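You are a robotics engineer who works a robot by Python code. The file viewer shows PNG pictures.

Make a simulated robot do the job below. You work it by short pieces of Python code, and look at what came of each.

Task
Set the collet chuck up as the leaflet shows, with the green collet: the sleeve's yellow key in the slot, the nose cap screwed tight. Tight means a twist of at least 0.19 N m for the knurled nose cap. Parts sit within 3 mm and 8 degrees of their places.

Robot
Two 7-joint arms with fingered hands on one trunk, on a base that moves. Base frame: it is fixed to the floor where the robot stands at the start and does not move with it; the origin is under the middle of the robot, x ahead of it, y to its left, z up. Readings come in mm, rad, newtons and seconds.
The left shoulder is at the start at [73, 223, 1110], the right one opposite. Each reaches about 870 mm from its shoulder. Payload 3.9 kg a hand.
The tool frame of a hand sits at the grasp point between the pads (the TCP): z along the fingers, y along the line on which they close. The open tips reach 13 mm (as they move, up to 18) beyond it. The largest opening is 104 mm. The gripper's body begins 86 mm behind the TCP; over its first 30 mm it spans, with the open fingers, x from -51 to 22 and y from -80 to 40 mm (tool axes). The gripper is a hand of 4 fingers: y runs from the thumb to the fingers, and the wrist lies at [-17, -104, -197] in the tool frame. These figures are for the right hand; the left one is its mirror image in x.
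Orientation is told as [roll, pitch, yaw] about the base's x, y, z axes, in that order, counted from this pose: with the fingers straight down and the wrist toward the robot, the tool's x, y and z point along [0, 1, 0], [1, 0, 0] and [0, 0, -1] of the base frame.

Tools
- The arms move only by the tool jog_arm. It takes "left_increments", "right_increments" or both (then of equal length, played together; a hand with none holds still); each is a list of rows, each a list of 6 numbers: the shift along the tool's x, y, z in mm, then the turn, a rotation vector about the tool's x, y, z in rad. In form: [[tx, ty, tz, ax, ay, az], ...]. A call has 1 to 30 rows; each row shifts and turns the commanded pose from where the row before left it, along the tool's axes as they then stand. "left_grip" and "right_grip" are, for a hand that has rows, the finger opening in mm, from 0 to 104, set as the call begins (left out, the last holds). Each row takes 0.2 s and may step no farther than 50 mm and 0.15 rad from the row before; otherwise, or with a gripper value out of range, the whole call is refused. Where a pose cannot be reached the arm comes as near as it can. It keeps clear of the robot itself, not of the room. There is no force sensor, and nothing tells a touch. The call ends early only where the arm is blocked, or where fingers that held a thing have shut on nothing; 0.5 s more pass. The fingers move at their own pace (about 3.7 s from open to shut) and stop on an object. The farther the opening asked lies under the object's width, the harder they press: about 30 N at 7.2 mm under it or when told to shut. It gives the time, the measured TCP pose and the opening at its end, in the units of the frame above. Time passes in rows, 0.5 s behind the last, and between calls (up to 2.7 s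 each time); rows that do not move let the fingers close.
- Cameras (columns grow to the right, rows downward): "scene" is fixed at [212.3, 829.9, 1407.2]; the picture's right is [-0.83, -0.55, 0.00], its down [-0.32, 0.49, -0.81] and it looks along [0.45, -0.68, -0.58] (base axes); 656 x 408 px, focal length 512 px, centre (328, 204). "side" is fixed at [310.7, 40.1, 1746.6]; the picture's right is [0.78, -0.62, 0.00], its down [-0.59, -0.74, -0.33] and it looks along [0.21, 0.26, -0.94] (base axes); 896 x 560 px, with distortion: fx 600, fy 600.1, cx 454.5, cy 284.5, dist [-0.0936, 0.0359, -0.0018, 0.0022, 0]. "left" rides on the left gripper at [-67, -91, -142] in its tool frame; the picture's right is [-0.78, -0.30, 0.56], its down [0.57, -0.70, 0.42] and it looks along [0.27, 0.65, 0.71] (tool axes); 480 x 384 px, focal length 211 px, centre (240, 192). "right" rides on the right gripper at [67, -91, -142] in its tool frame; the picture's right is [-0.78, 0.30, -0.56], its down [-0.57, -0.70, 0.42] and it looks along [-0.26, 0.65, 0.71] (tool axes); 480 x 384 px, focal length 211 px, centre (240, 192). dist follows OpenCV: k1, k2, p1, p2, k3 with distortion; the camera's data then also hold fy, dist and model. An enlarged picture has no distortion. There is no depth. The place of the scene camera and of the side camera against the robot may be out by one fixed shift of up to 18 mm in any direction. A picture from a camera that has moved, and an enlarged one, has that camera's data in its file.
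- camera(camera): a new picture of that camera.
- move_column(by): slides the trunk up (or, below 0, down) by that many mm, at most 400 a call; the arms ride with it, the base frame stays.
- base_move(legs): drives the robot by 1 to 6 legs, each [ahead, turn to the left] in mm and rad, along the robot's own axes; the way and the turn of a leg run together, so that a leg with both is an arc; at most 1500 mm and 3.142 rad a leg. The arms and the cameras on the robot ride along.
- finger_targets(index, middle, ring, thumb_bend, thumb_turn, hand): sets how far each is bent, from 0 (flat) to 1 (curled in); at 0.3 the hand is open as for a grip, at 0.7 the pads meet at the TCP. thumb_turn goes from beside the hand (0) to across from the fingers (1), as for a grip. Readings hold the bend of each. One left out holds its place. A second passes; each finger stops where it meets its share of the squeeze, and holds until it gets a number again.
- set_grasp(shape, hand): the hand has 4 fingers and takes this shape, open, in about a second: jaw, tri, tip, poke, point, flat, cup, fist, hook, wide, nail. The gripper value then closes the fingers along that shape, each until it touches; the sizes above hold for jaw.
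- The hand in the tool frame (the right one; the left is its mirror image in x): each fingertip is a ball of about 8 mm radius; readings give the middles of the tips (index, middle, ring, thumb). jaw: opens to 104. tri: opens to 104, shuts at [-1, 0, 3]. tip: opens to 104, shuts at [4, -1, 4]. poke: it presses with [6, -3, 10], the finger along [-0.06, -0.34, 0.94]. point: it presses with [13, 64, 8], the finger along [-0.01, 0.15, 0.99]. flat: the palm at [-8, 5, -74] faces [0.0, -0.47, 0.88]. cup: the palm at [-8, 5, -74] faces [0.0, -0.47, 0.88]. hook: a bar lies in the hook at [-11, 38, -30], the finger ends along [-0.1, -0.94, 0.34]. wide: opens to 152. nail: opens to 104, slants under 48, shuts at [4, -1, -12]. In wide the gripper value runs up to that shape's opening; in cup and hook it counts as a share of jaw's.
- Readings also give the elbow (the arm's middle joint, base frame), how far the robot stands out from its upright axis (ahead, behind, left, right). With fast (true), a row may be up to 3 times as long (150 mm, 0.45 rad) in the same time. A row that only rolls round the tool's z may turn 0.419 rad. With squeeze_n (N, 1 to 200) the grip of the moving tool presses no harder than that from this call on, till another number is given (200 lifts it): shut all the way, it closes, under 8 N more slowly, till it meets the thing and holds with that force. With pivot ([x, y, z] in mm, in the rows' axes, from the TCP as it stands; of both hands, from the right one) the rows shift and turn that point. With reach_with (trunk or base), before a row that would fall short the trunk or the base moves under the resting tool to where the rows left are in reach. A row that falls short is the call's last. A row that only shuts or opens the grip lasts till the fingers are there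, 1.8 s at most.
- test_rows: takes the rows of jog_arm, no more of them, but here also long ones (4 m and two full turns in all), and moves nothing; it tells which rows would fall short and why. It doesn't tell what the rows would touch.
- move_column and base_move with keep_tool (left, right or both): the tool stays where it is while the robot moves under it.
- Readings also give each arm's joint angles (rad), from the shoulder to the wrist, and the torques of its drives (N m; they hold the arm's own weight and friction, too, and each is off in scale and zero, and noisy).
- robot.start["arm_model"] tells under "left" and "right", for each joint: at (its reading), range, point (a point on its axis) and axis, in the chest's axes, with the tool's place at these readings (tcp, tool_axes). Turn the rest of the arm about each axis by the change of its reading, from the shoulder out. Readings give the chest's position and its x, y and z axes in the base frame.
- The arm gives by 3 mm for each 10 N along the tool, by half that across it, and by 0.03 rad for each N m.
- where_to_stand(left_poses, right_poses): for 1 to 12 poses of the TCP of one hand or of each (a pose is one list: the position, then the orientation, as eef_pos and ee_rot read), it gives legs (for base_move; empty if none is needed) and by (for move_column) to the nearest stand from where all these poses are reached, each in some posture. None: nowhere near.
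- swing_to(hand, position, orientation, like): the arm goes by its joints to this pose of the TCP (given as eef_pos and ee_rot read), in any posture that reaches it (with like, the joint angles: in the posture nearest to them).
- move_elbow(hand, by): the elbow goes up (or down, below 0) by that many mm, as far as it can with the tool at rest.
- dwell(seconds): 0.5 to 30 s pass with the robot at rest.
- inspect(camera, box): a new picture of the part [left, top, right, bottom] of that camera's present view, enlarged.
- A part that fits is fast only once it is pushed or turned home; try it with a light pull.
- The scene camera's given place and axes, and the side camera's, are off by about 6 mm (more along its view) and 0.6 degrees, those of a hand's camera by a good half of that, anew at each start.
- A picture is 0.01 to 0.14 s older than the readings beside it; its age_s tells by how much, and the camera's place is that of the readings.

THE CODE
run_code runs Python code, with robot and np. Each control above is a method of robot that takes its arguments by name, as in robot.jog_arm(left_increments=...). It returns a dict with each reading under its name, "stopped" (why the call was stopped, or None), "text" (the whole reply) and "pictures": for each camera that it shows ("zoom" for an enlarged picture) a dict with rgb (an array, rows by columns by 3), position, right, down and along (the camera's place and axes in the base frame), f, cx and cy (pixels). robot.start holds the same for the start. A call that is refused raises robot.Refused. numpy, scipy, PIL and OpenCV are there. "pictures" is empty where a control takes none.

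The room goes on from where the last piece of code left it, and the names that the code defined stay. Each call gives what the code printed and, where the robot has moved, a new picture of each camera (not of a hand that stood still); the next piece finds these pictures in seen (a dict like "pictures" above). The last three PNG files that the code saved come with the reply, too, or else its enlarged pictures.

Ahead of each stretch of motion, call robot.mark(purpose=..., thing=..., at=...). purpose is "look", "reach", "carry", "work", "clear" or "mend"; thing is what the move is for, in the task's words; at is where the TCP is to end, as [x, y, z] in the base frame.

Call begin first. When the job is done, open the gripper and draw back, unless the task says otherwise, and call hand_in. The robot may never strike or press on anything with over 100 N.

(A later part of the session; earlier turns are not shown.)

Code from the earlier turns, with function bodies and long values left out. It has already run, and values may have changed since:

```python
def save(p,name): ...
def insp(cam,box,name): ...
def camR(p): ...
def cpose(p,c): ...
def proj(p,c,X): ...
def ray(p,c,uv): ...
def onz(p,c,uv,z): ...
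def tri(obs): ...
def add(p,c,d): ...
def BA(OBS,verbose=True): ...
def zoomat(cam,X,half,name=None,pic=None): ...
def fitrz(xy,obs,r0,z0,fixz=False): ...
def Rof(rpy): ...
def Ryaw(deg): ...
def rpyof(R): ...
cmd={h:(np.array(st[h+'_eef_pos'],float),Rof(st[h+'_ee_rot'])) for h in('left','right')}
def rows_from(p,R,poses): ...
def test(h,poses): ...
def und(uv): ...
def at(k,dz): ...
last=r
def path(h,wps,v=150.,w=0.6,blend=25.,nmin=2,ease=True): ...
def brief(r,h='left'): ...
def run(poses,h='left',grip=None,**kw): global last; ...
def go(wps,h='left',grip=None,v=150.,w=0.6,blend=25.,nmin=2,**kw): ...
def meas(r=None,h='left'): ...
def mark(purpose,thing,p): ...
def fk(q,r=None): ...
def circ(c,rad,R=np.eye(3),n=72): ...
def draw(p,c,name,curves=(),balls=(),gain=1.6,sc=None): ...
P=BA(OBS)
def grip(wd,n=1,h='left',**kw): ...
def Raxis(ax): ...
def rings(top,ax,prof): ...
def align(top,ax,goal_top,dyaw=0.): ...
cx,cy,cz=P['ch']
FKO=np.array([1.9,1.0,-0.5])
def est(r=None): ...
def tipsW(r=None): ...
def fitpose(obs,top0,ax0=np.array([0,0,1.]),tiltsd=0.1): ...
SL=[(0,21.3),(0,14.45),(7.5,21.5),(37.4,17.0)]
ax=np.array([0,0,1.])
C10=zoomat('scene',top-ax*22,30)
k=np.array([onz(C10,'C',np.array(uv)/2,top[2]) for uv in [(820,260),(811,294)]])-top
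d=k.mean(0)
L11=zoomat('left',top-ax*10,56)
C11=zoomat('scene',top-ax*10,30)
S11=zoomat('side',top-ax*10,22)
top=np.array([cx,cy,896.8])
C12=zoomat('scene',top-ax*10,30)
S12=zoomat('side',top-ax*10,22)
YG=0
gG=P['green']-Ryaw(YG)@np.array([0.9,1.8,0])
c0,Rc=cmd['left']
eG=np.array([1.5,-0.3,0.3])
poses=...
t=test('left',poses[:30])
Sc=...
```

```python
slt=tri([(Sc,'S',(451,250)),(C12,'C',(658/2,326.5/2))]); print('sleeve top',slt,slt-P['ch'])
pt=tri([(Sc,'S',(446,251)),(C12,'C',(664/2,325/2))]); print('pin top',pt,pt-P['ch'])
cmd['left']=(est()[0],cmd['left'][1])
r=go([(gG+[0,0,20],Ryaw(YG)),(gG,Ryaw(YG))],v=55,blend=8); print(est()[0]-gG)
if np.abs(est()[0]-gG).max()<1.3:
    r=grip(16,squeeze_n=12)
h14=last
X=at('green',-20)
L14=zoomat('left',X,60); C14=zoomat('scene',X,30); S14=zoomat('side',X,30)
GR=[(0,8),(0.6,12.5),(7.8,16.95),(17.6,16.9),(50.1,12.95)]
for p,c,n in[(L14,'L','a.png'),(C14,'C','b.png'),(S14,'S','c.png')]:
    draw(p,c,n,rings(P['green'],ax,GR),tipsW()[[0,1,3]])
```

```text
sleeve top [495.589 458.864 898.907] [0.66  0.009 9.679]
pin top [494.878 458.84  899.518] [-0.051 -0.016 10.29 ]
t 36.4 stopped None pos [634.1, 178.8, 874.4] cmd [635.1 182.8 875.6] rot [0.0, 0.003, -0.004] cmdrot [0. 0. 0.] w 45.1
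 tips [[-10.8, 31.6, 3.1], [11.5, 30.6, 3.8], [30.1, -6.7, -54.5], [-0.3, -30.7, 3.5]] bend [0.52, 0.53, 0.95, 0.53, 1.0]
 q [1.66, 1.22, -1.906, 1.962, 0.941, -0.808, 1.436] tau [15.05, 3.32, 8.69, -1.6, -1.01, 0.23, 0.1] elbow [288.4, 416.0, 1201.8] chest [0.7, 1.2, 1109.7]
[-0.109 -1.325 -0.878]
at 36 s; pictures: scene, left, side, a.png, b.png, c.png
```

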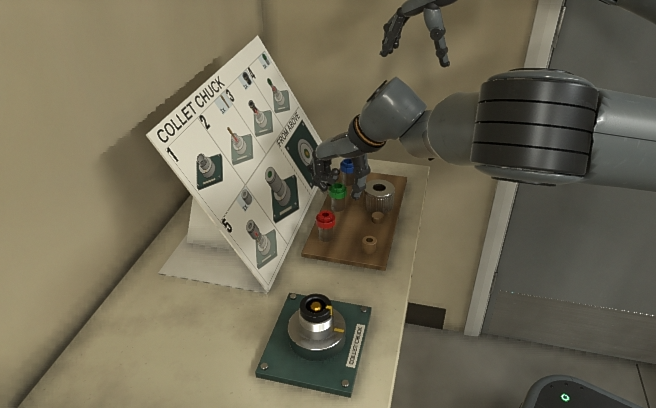

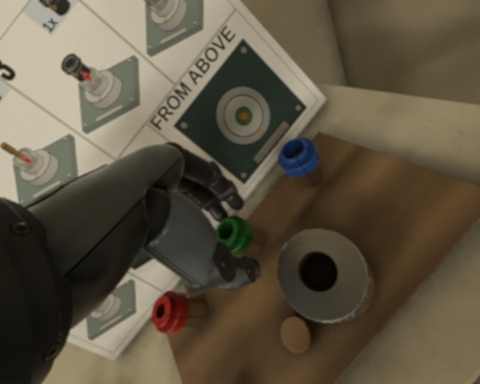

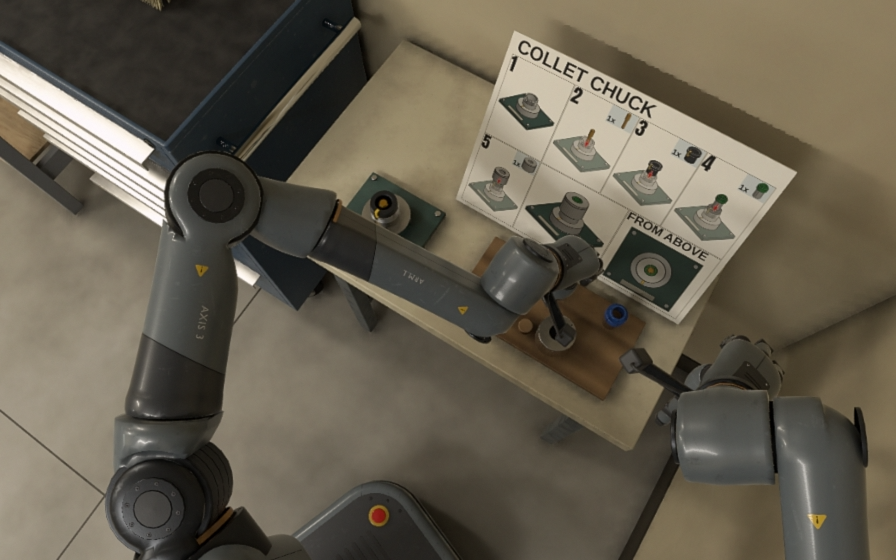

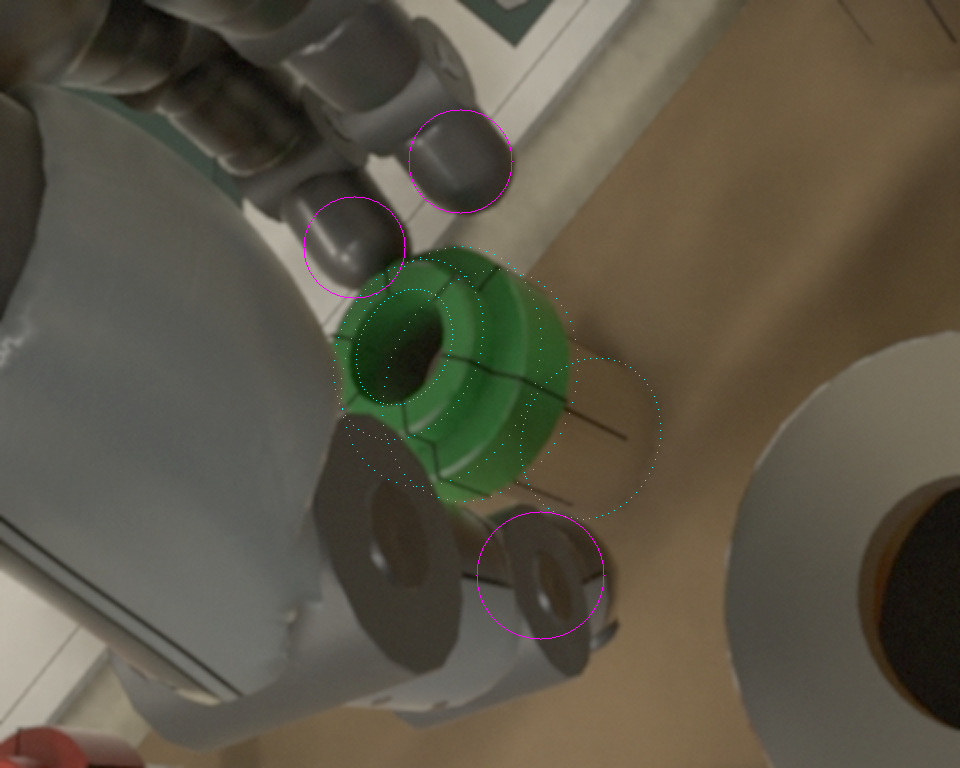

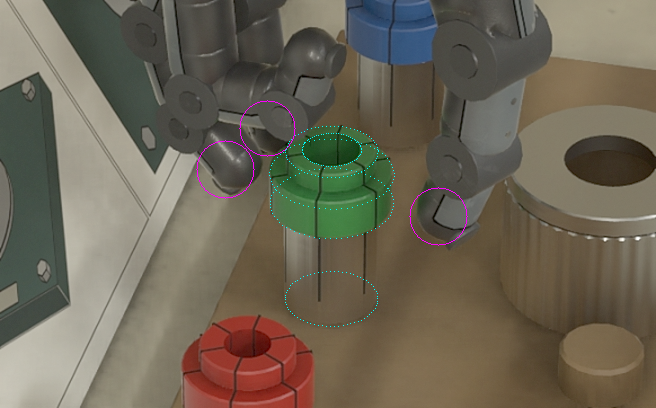

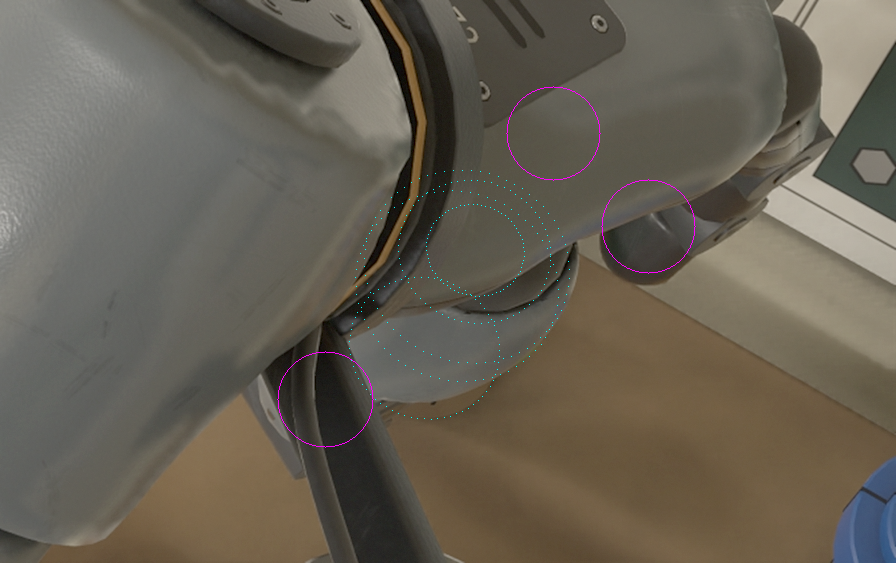

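```python
CH0=np.array([-1.3,-1.3,1109.4])
def est(r=None):
    r=r or last; p,R=fk(r['left_joint angles']); 
    if abs(r['chest position'][2]-CH0[2])>3: print('TRUNK MOVED',r['chest position'])
    return p+CH0+FKO,Rof(r['left_ee_rot'])
print(est()[0]-gG)
cmd['left']=(est()[0]+[0.4,0.4,0],cmd['left'][1])
r=go([(gG,Ryaw(YG))],v=25,grip=41); print(est()[0]-gG)
r=grip(16,squeeze_n=12)
h14=last
L14=zoomat('left',X,60); C14=zoomat('scene',X,30); S14=zoomat('side',X,30)
for p,c,n in[(L14,'L','a.png'),(C14,'C','b.png'),(S14,'S','c.png')]:
    draw(p,c,n,rings(P['green'],ax,GR),tipsW()[[0,1,3]])
```

```text
[-2.062 -3.825 -1.052]
t 37.6 stopped None pos [634.2, 183.6, 876.5] cmd [635.1 182.8 875.6] rot [0.0, 0.003, -0.002] cmdrot [0. 0. 0.] w 41.1
 tips [[-9.2, 27.7, 3.5], [11.2, 27.8, 4.3], [30.1, -6.7, -54.5], [0.0, -29.3, 3.3]] bend [0.54, 0.55, 0.95, 0.54, 1.0]
 q [1.662, 1.229, -1.904, 1.958, 0.949, -0.803, 1.422] tau [15.37, 3.17, 8.77, -1.61, -0.88, 0.25, 0.05] elbow [286.1, 419.5, 1200.7] chest [0.6, 1.2, 1109.7]
[0.181 0.462 1.997]
t 38.7 stopped None pos [634.1, 183.2, 876.2] cmd [635.1 182.8 875.6] rot [0.0, 0.003, -0.004] cmdrot [0. 0. 0.] w 28.7
 tips [[-8.4, 20.8, 4.3], [10.9, 21.0, 2.6], [29.9, -6.0, -59.5], [0.6, -21.1, 1.7]] bend [0.6, 0.6, 0.98, 0.59, 1.0]
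 q [1.66, 1.227, -1.904, 1.958, 0.949, -0.805, 1.424] tau [15.56, 3.59, 9.08, -1.58, -1.11, 0.21, 0.1] elbow [286.1, 419.5, 1200.7] chest [0.7, 1.1, 1109.7]
at 39 s; pictures: scene, left, side, a.png, b.png, c.png
```

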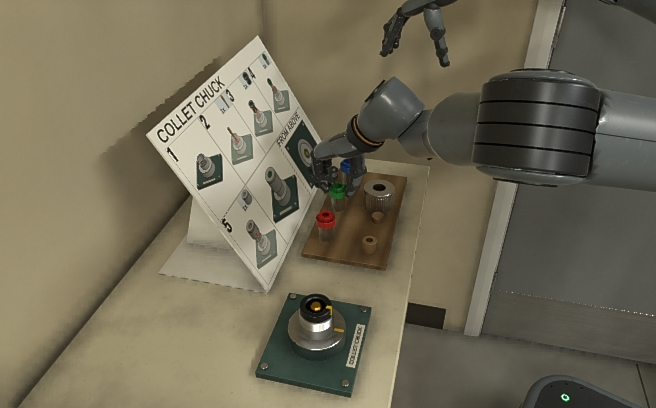

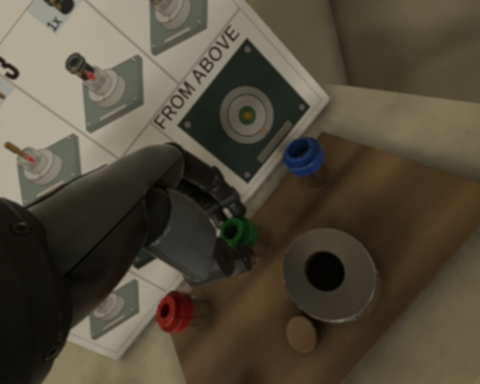

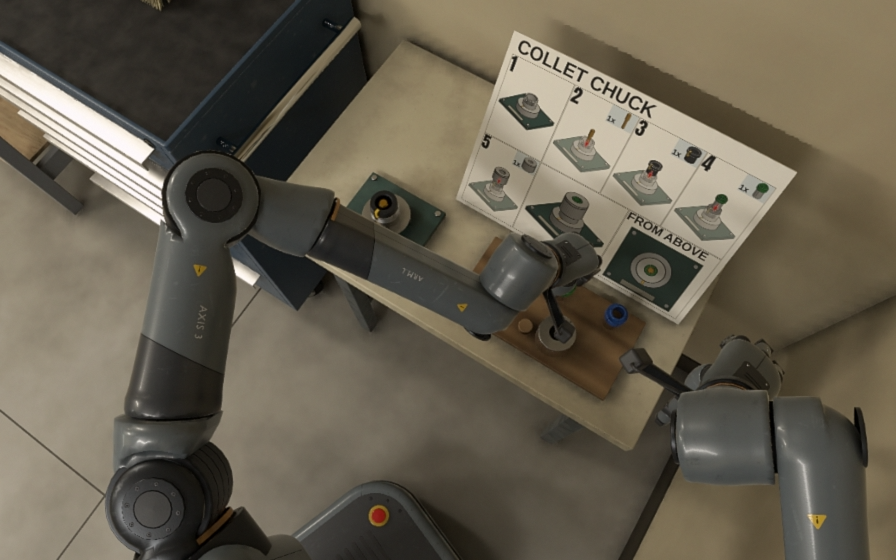

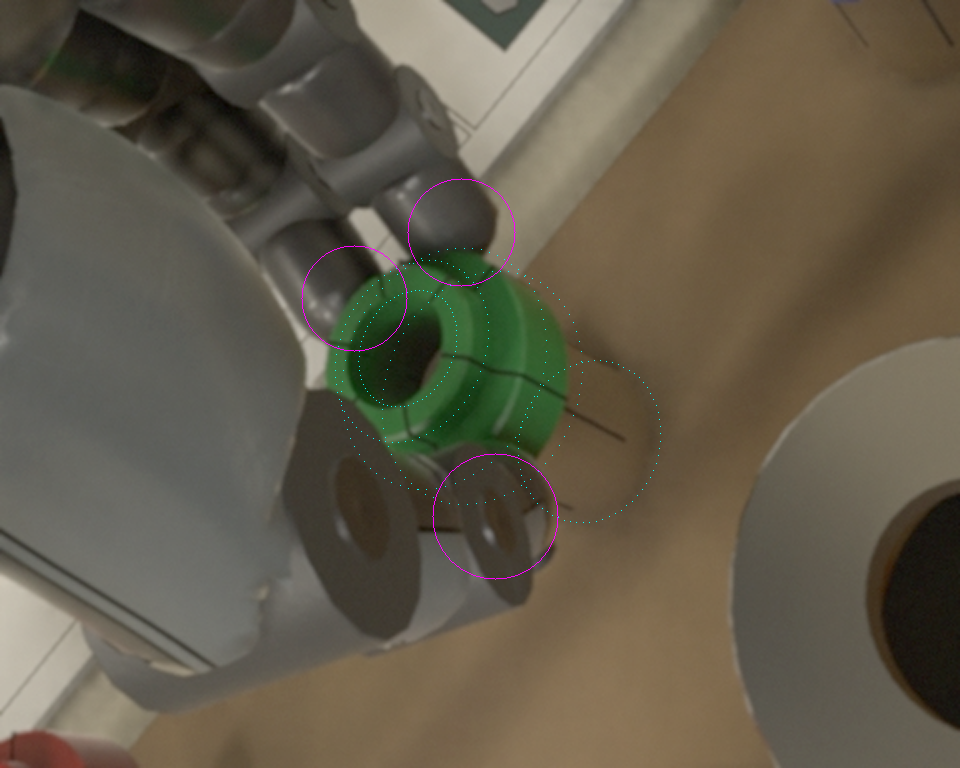

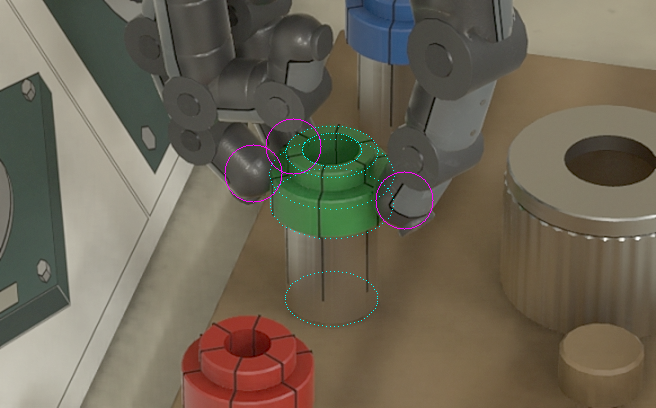

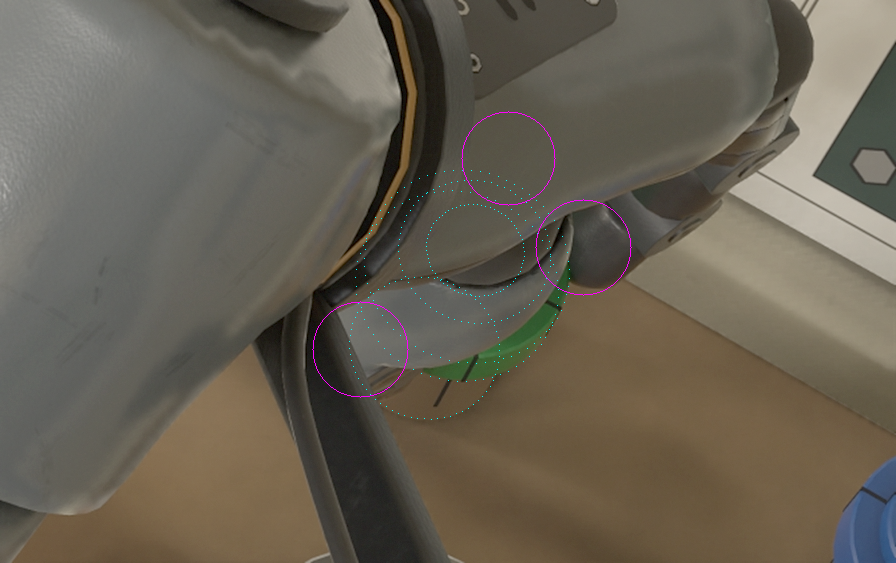

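```python
c0=cmd['left'][0]
tgt=c0+(np.array([cx+0.3,cy,899.6+5+50.1])-P['green'])
mark('carry','green collet',tgt-[0,0,36])
r=go([(c0+[0,0,82],Ryaw(0)),(tgt+[10,-20,9],Ryaw(0)),(tgt,Ryaw(0))],v=120,blend=24); h15=last; print(est()[0])
top=np.array([cx,cy,954.7])
L15=zoomat('left',top-ax*35,56); C15=zoomat('scene',top-ax*35,32); S15=zoomat('side',top-ax*35,24)
for p,c,n in[(L15,'L','a.png'),(C15,'C','b.png'),(S15,'S','c.png')]: draw(p,c,n,rings(top,ax,GR),gain=1.8,sc=2 if c!='S' else 1)
```

```text
t 43.1 stopped None pos [493.4, 461.7, 948.0] cmd [493.4 458.  947.6] rot [-0.002, 0.003, -0.002] cmdrot [0. 0. 0.] w 27.3
 tips [[-8.4, 20.8, 4.3], [10.9, 21.0, 2.6], [30.5, -4.5, -65.4], [0.6, -21.1, 1.7]] bend [0.6, 0.6, 1.0, 0.59, 1.0]
 q [1.784, 2.152, -1.953, 2.187, 1.442, -0.759, 0.442] tau [7.1, -1.34, 9.63, -0.75, -1.06, 0.73, 0.15] elbow [41.5, 495.1, 1197.8] chest [0.8, 1.4, 1109.5]
[493.009 459.556 948.546]
at 43 s; pictures: scene, left, side, a.png, b.png, c.png
```

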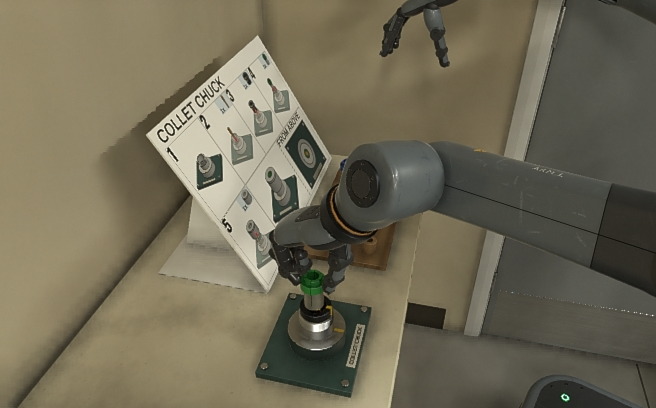

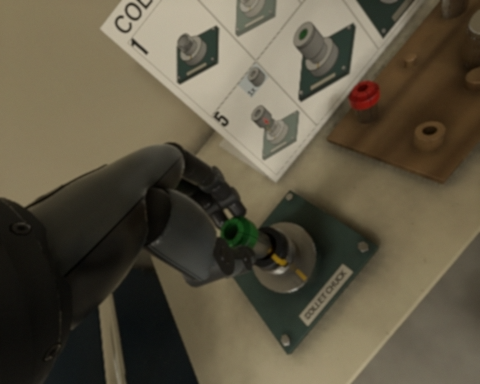

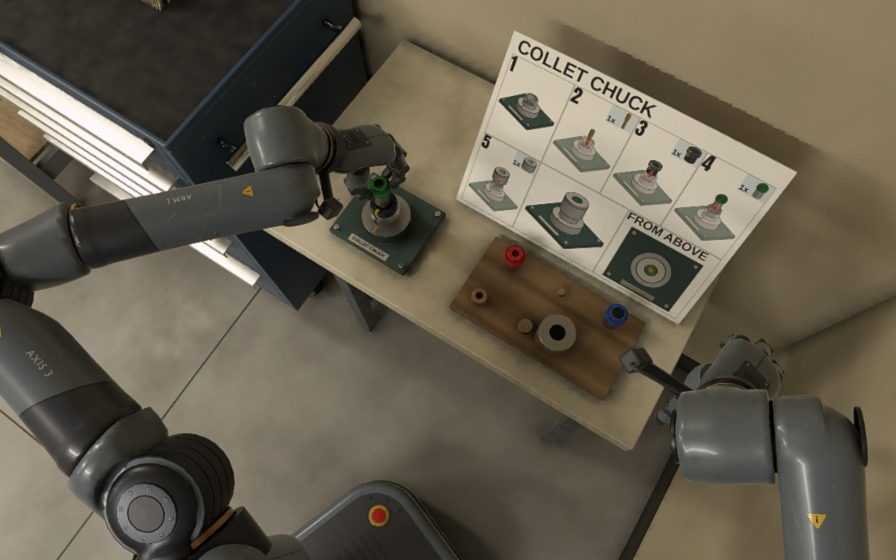

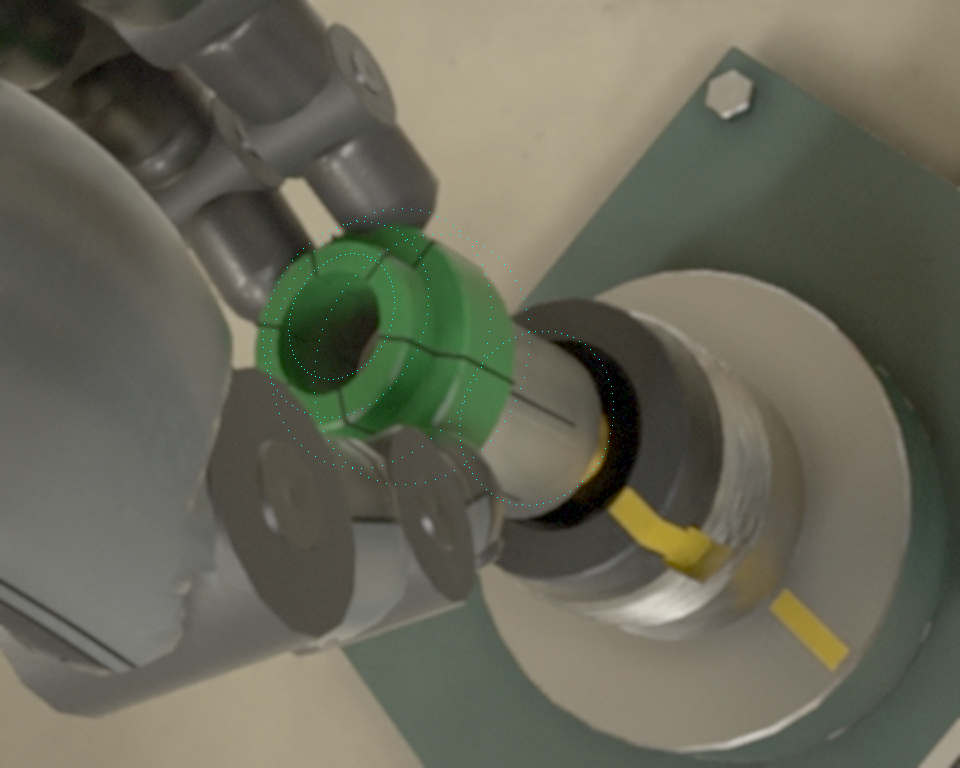

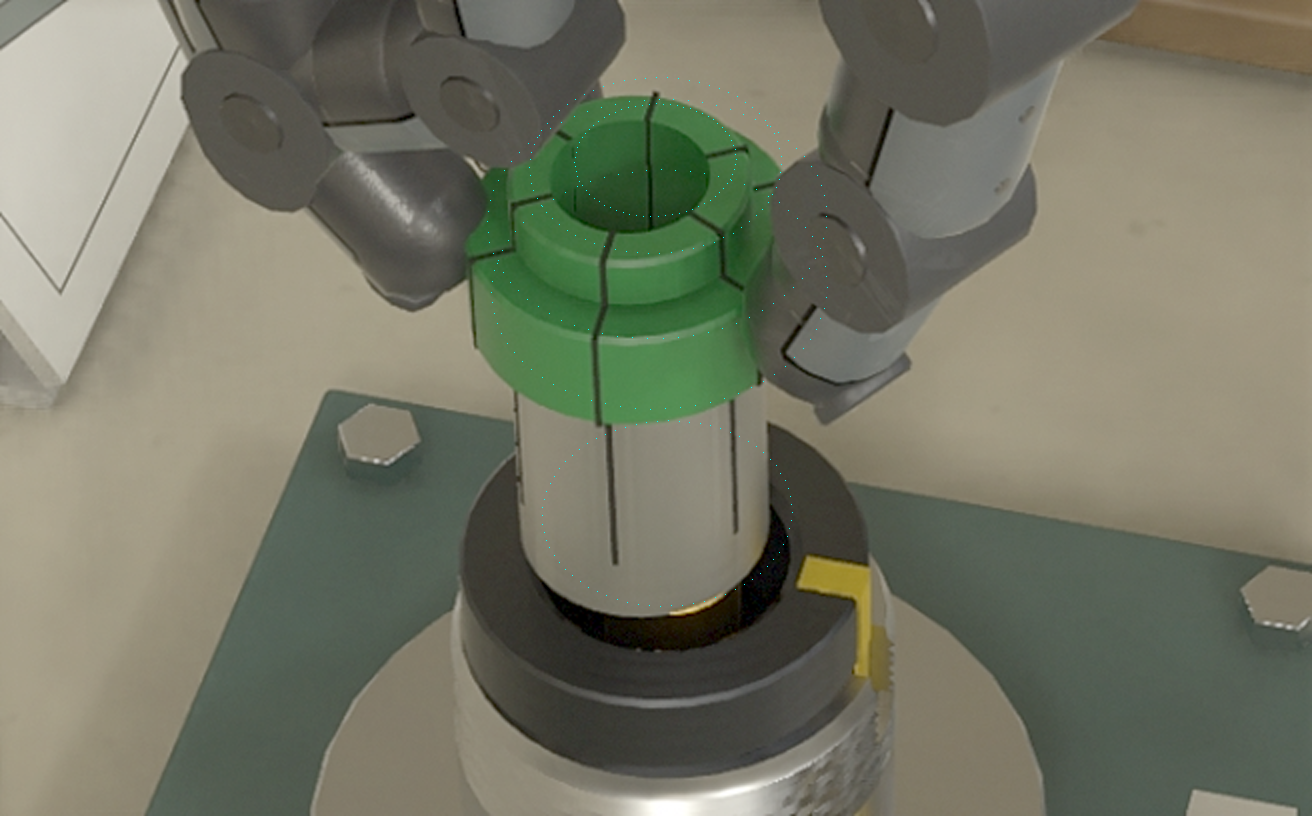

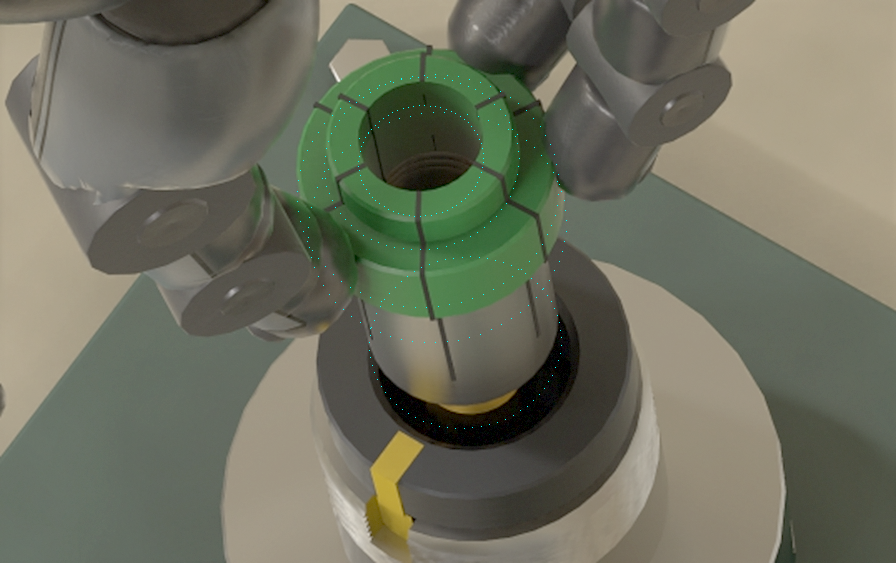

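```python
H=lambda L:[(np.array(u)+.5)/2-.5 for u in L]
top,ax=fitpose([(C15,'C',0,8,H([(551,177),(710,175),(630,119),(630,234)])),(C15,'C',17.6,16.9,H([(635,424),(519,391),(740,396)])),
 (C15,'C',50.1,12.95,H([(521,522),(771,520),(647,616),(548,584),(745,582)])),
 (S15,'S',0,8,[(358,136),(482,136),(420,81),(420,191)]),(S15,'S',17.6,16.9,[(437,317),(566,205),(362,297)]),
 (S15,'S',50.1,12.95,[(463,405),(558,320),(369,335),(400,385),(525,383)])],top)
goal=np.array([cx+0.35,cy,0])
r=go([align(top,ax,goal+[0,0,951.3])],v=15); h16=last; print(est()[0])
top=goal+[0,0,951.3]; ax=np.array([0,0,1.])
C16=zoomat('scene',top-ax*35,32); S16=zoomat('side',top-ax*35,24)
for p,c,n in[(C16,'C','b.png'),(S16,'S','c.png')]: draw(p,c,n,rings(top,ax,GR),gain=1.8,sc=2 if c!='S' else 1)
```

```text
res [-4.5  3.5 -2.1  3.2  1.7 -1.6  3.7 -3.1  3.2 -0.1 -2.2  3.8 -1.6  1.3  1.1 -0.7 -1.7  2.4 -4.2 -2.5 -0.7 -1.  -3.  -1.5  0.   0.1]
sd [0.074 0.072 0.092 0.002 0.002]
top [496.744 461.871 954.575] rel [ 1.816  3.016 65.348] axis [0.005 0.008 1.   ] tilt deg 0.505745410399831
t 44.4 stopped None pos [491.6, 456.2, 945.3] cmd [492.  455.  944.2] rot [0.003, -0.004, -0.001] cmdrot [ 0.008 -0.005 -0.   ] w 27.3
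 tips [[-8.4, 20.8, 4.3], [10.9, 21.0, 2.6], [30.5, -4.5, -65.4], [0.6, -21.1, 1.7]] bend [0.6, 0.6, 1.0, 0.59, 1.0]
 q [1.775, 2.159, -1.958, 2.208, 1.408, -0.747, 0.469] tau [7.16, -0.38, 9.48, -0.84, -1.04, 0.71, 0.08] elbow [39.6, 494.1, 1196.6] chest [0.7, 1.4, 1109.5]
[491.266 455.853 945.479]
at 44 s; pictures: scene, left, side, b.png, c.png
```

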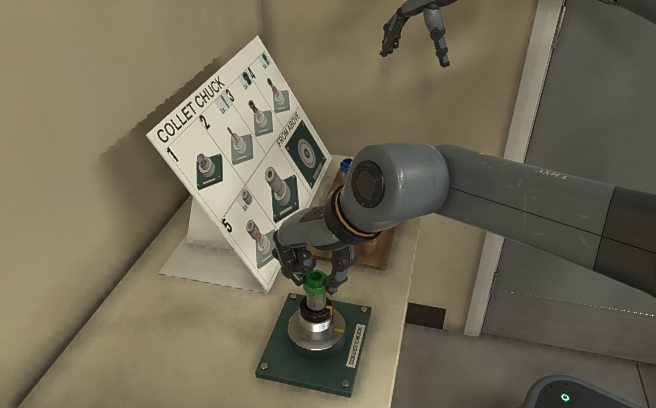

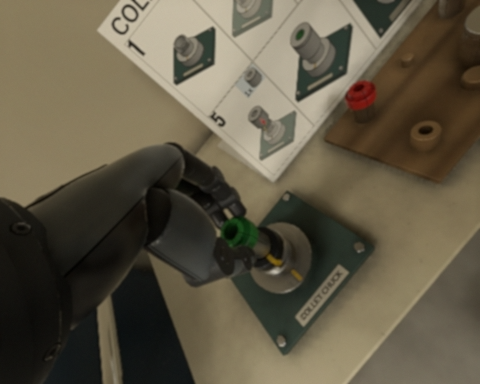

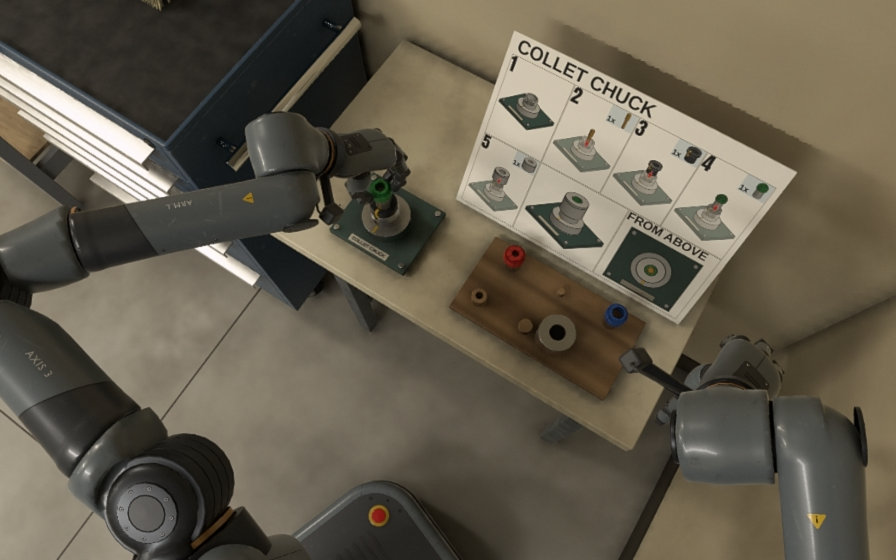

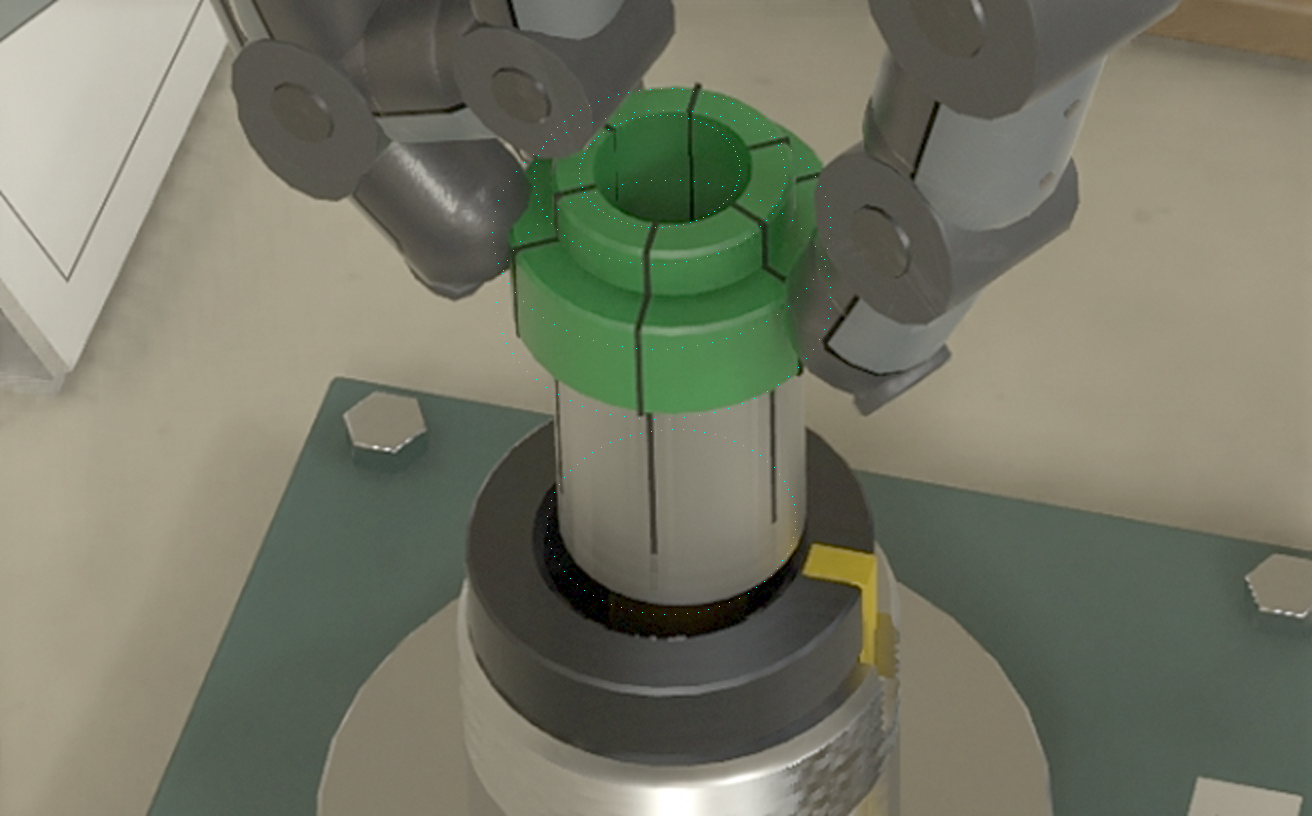

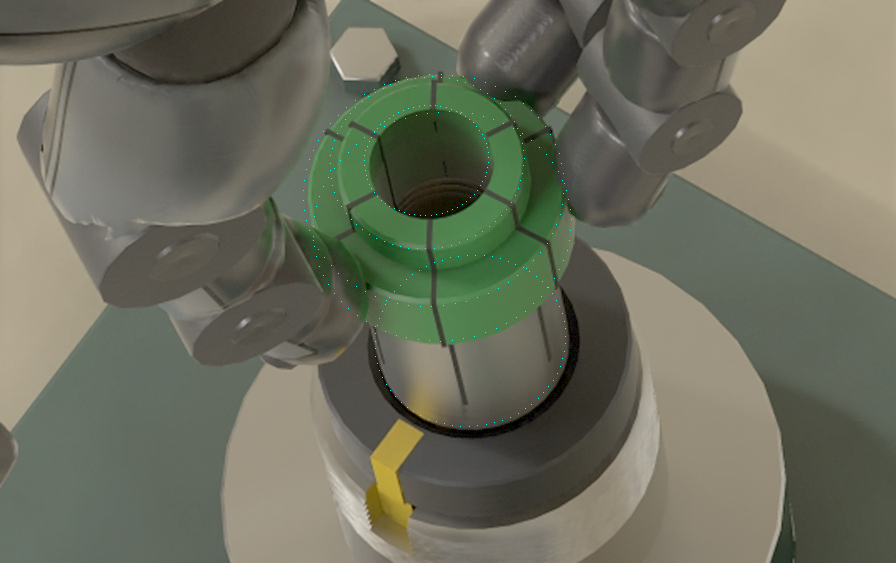

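```python
b0=top-ax*50.1
b1=tri([(C16,'C',proj(C16,'C',b0)+[6,-4]),(S16,'S',proj(S16,'S',b0)+[1.5,3])]); d=b1-b0; print(d)
c0,Rc=cmd['left']; cor=np.array([-d[0]*0.7,-d[1]*0.7,0])
zend=-(951.3+d[2]-917.8)
poses=[(c0+cor*0.7+[0,0,-0.3],Rc),(c0+cor+[0,0,-1.0],Rc),(c0+cor+[0,0,-2.2],Rc),(c0+cor+[0,0,-4],Rc),(c0+cor+[0,0,-6],Rc),(c0+cor+[0,0,-8],Rc)]
r=run(poses); h17=last; print(est()[0])
top=goal+[0,0,951.3+d[2]-8]
C17=zoomat('scene',top-ax*30,32); S17=zoomat('side',top-ax*30,24)
for p,c,n in[(C17,'C','b.png'),(S17,'S','c.png')]: draw(p,c,n,rings(top,ax,GR[:4]),gain=1.8,sc=2 if c!='S' else 1)
```

```text
[-0.552 -0.995  0.802]
t 45.8 stopped None pos [492.6, 457.3, 937.9] cmd [492.4 455.7 936.2] rot [0.003, -0.002, -0.001] cmdrot [ 0.008 -0.005 -0.   ] w 27.3
 tips [[-8.4, 20.8, 4.3], [10.9, 21.0, 2.6], [30.5, -4.5, -65.4], [0.6, -21.1, 1.7]] bend [0.6, 0.6, 1.0, 0.59, 1.0]
 q [1.761, 2.15, -1.969, 2.204, 1.393, -0.726, 0.478] tau [6.9, -0.98, 9.3, -0.94, -1.06, 0.84, 0.06] elbow [40.0, 495.0, 1194.6] chest [0.8, 1.4, 1109.5]
[491.717 456.531 937.984]
at 46 s; pictures: scene, left, side, b.png, c.png
```

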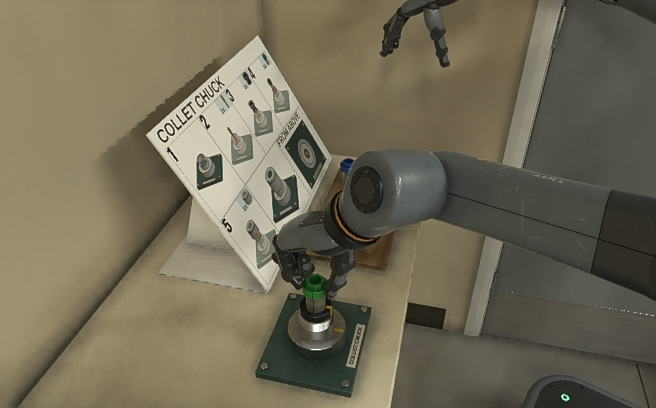

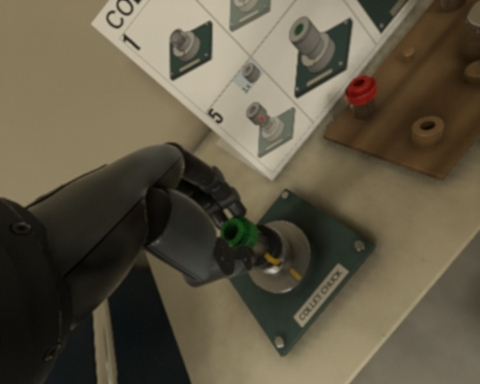

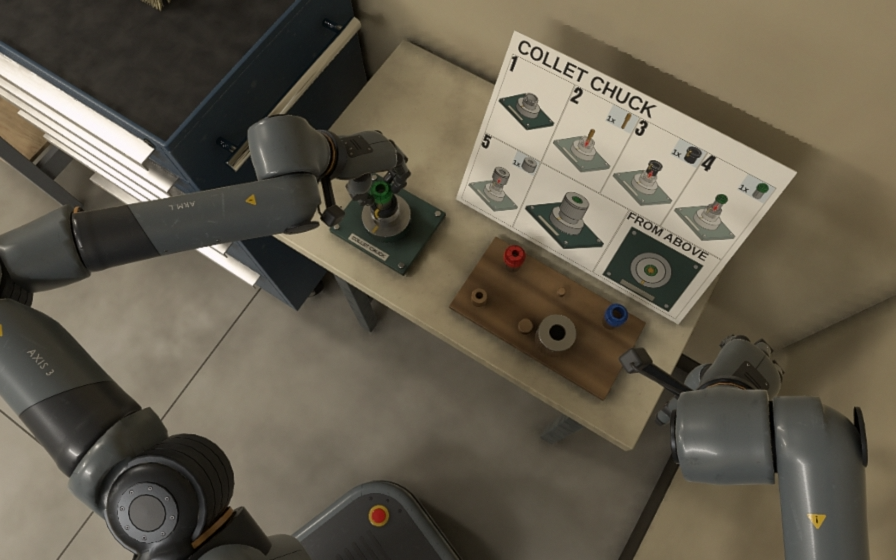

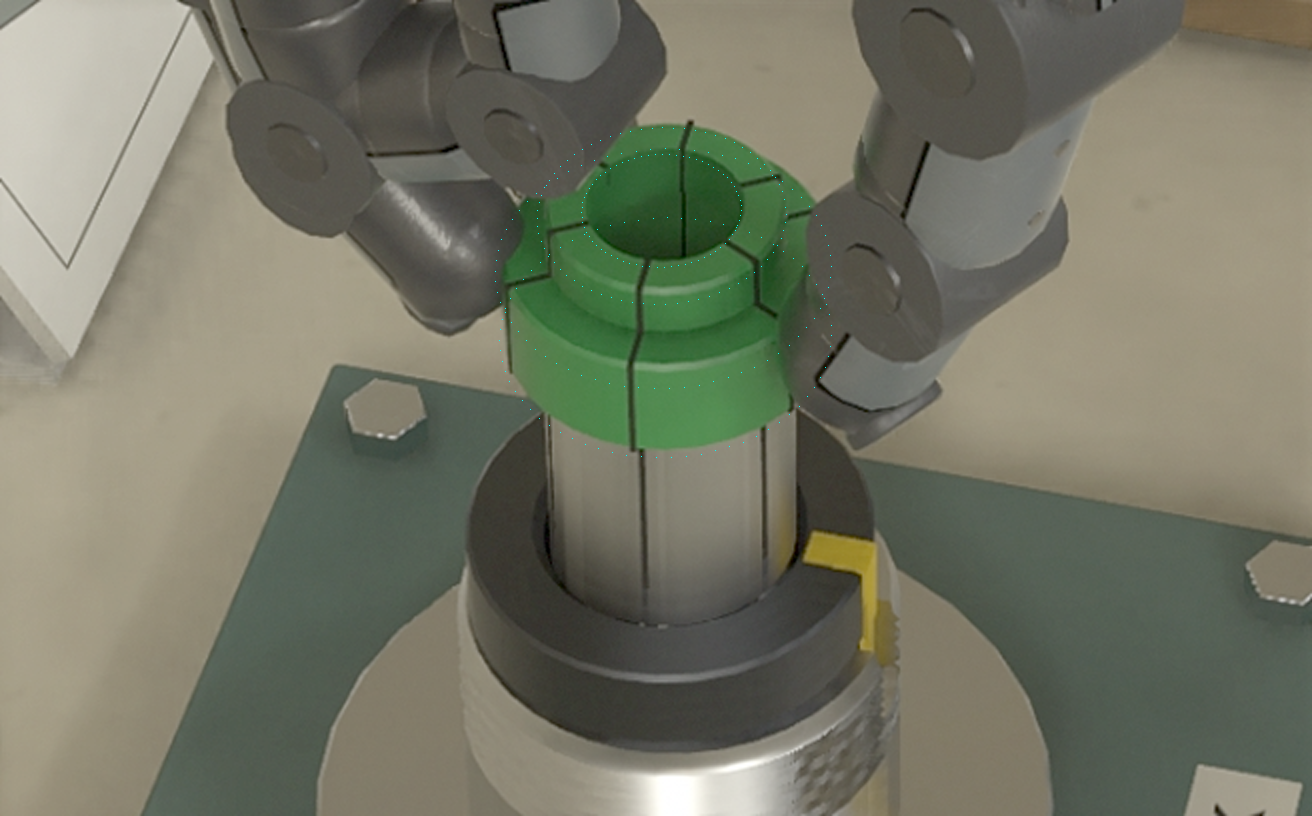

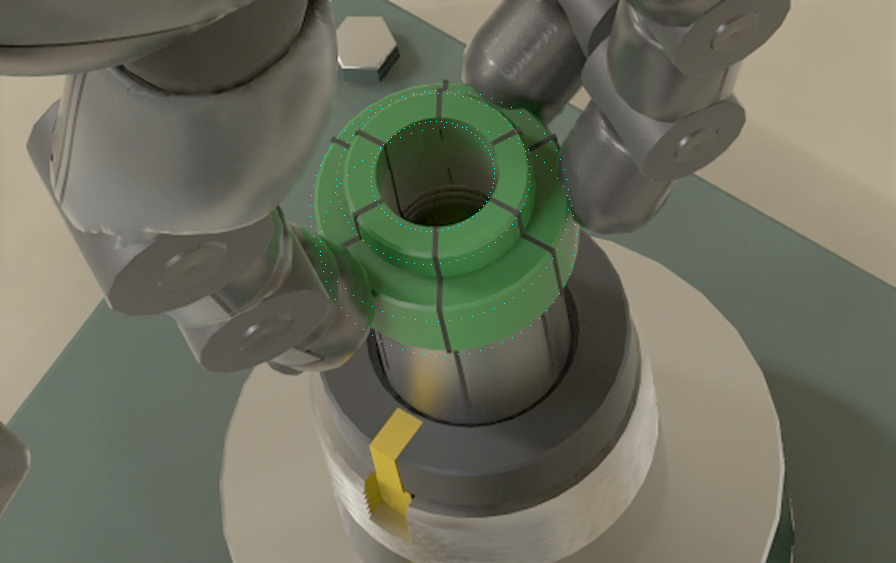

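```python
c0,Rc=cmd['left']
r=go([(c0+[0,0,-27.3],Rc)],v=28); h18=last; print(est()[0])
top=goal+[0,0,917.4]
C18=zoomat('scene',top-ax*15,32); S18=zoomat('side',top-ax*15,24)
for p,c,n in[(C18,'C','b.png'),(S18,'S','c.png')]: draw(p,c,n,rings(top,ax,GR[:1]),gain=1.8,sc=2 if c!='S' else 1)
```

```text
t 47.6 stopped None pos [491.4, 455.7, 911.7] cmd [492.4 455.7 908.9] rot [0.003, -0.004, -0.001] cmdrot [ 0.008 -0.005 -0.   ] w 27.2
 tips [[-8.4, 20.8, 4.3], [10.9, 21.0, 2.6], [30.5, -4.5, -65.4], [-0.4, -22.0, 2.0]] bend [0.6, 0.61, 1.0, 0.59, 1.0]
 q [1.707, 2.119, -2.011, 2.199, 1.311, -0.639, 0.538] tau [6.71, -0.72, 9.14, 0.02, -0.78, 0.82, 0.16] elbow [48.9, 496.8, 1199.2] chest [0.3, 1.4, 1109.5]
[492.958 455.688 910.91 ]
at 48 s; pictures: scene, left, side, b.png, c.png
```

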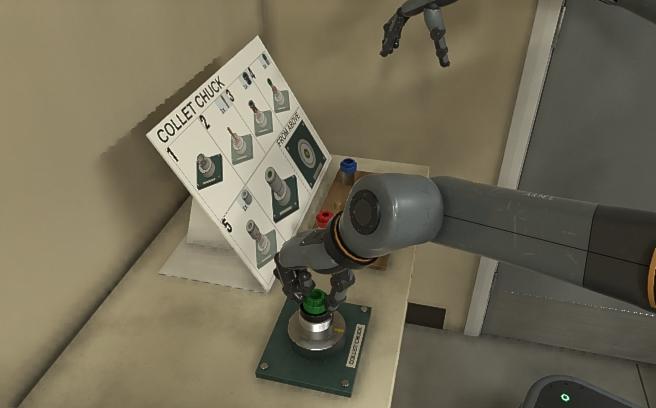

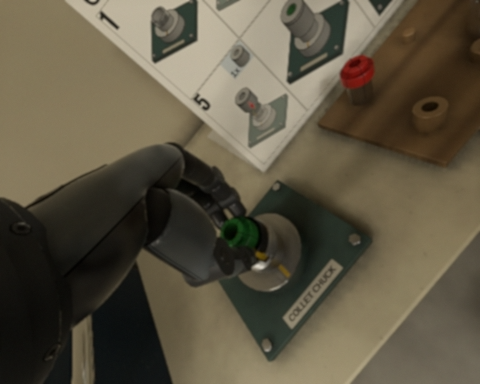

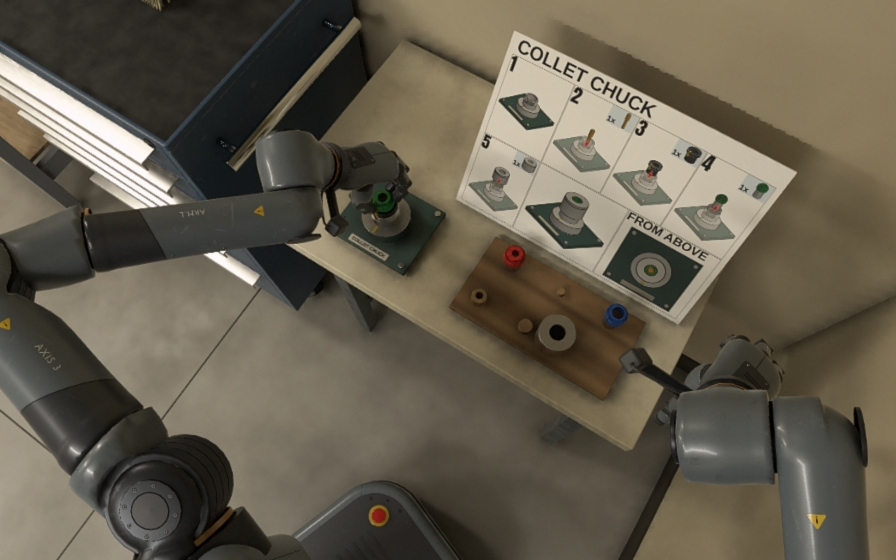

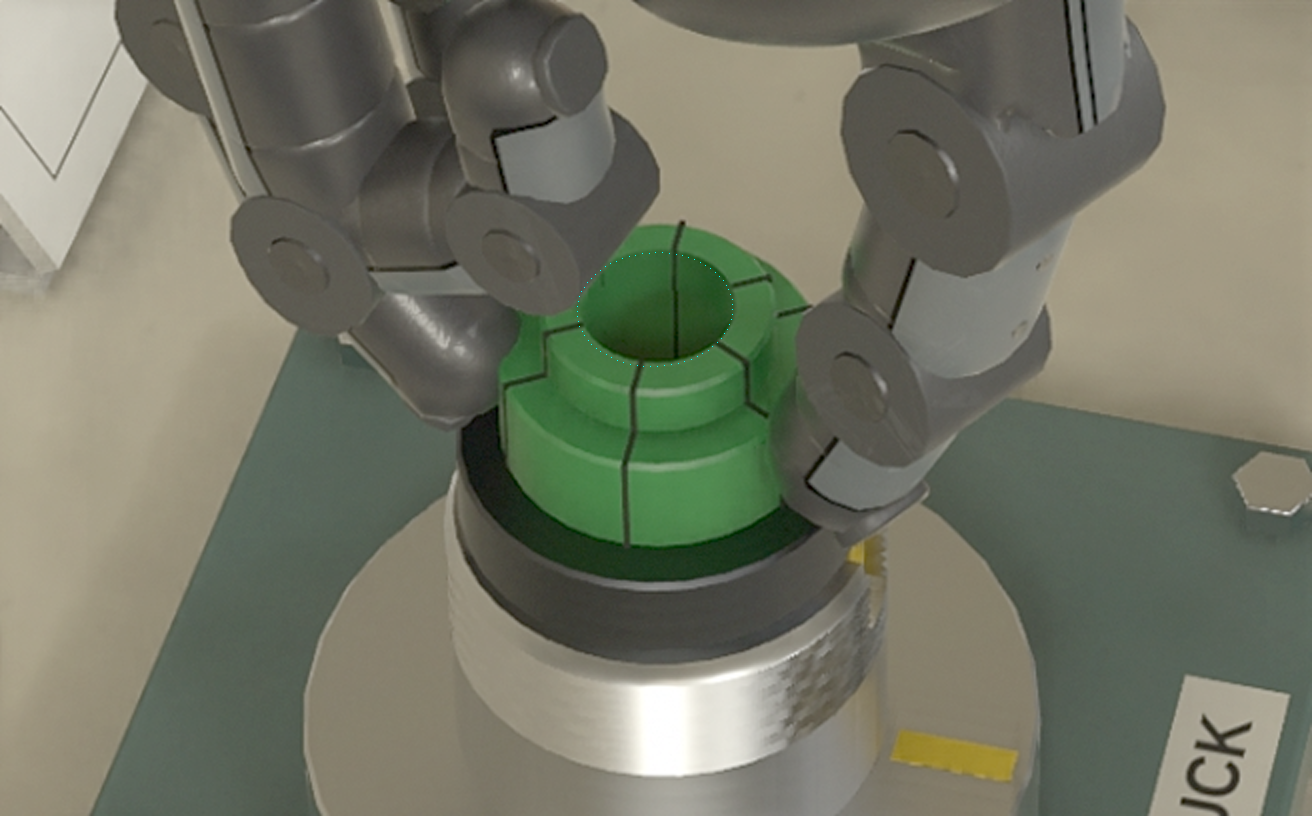

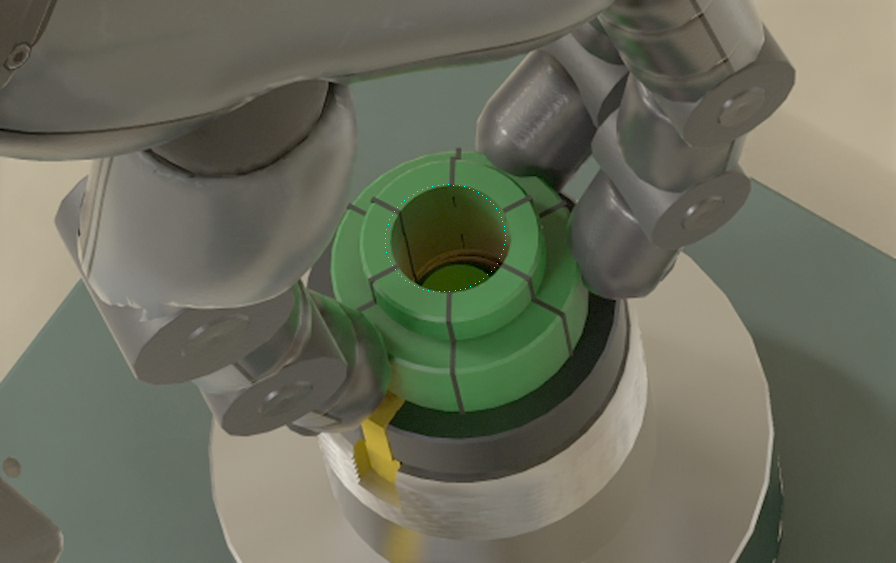

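```python
p_,R_=est()
for nm,uv in [('PIP',(298,263)),('DIP',(510,254))]:
    o,dd=ray(C18,'C',np.array(uv)/2); o=R_.T@(o-p_); dd=R_.T@dd
    print(nm,o+dd*(41-o[0])/dd[0])
mark('clear','green collet',cmd['left'][0])
r=grip(42); h19=last
top=goal+[0,0,916.4]
C19=zoomat('scene',top-ax*15,32); S19=zoomat('side',top-ax*15,24)
for p,c,n in[(C19,'C','b.png'),(S19,'S','c.png')]: draw(p,c,n,rings(top,ax,GR[:1]),gain=1.8,sc=2 if c!='S' else 1)
print([l for l in r['text'].split('\n') if 'allow' in l])
for y1,y2 in [(0,90),(0,110),(20,125),(30,140)]:
    ps=[(at('ch',60),Ryaw(0)),(at('cap',60),Ryaw(y1)),(at('cap',-10),Ryaw(y1)),(at('cap',80),Ryaw(y1)),((at('cap',80)+at('ch',65))/2,Ryaw((y1+y2)/2)),(at('ch',65),Ryaw(y2)),(at('ch',18),Ryaw(y2))]+[(at('ch',16),Ryaw(a)) for a in range(y2-15,-186,-15)]
    print(y1,y2,len(ps),test('left',ps).split('\n')[0])
```

```text
PIP [ 41.     17.45  -36.683]
DIP [ 41.     -8.563 -52.502]
t 48.9 stopped None pos [491.8, 455.2, 911.6] cmd [492.4 455.7 908.9] rot [0.003, -0.004, -0.001] cmdrot [ 0.008 -0.005 -0.   ] w 41.6
 tips [[-9.0, 27.5, 3.8], [11.0, 28.1, 4.0], [29.3, -7.7, -56.3], [0.7, -30.5, 3.5]] bend [0.54, 0.54, 0.96, 0.54, 1.0]
 q [1.707, 2.119, -2.011, 2.199, 1.311, -0.639, 0.538] tau [6.91, -0.38, 8.7, -0.44, -0.88, 0.67, 0.04] elbow [46.2, 498.8, 1198.0] chest [0.6, 1.2, 1109.5]
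["left joints allow a turn about the tool's z of: [3.316, -2.443]"]
0 90 25 every row is in reach
0 110 26 every row is in reach
20 125 27 every row is in reach
30 140 28 every row is in reach
at 49 s; pictures: scene, left, side, b.png, c.png
```

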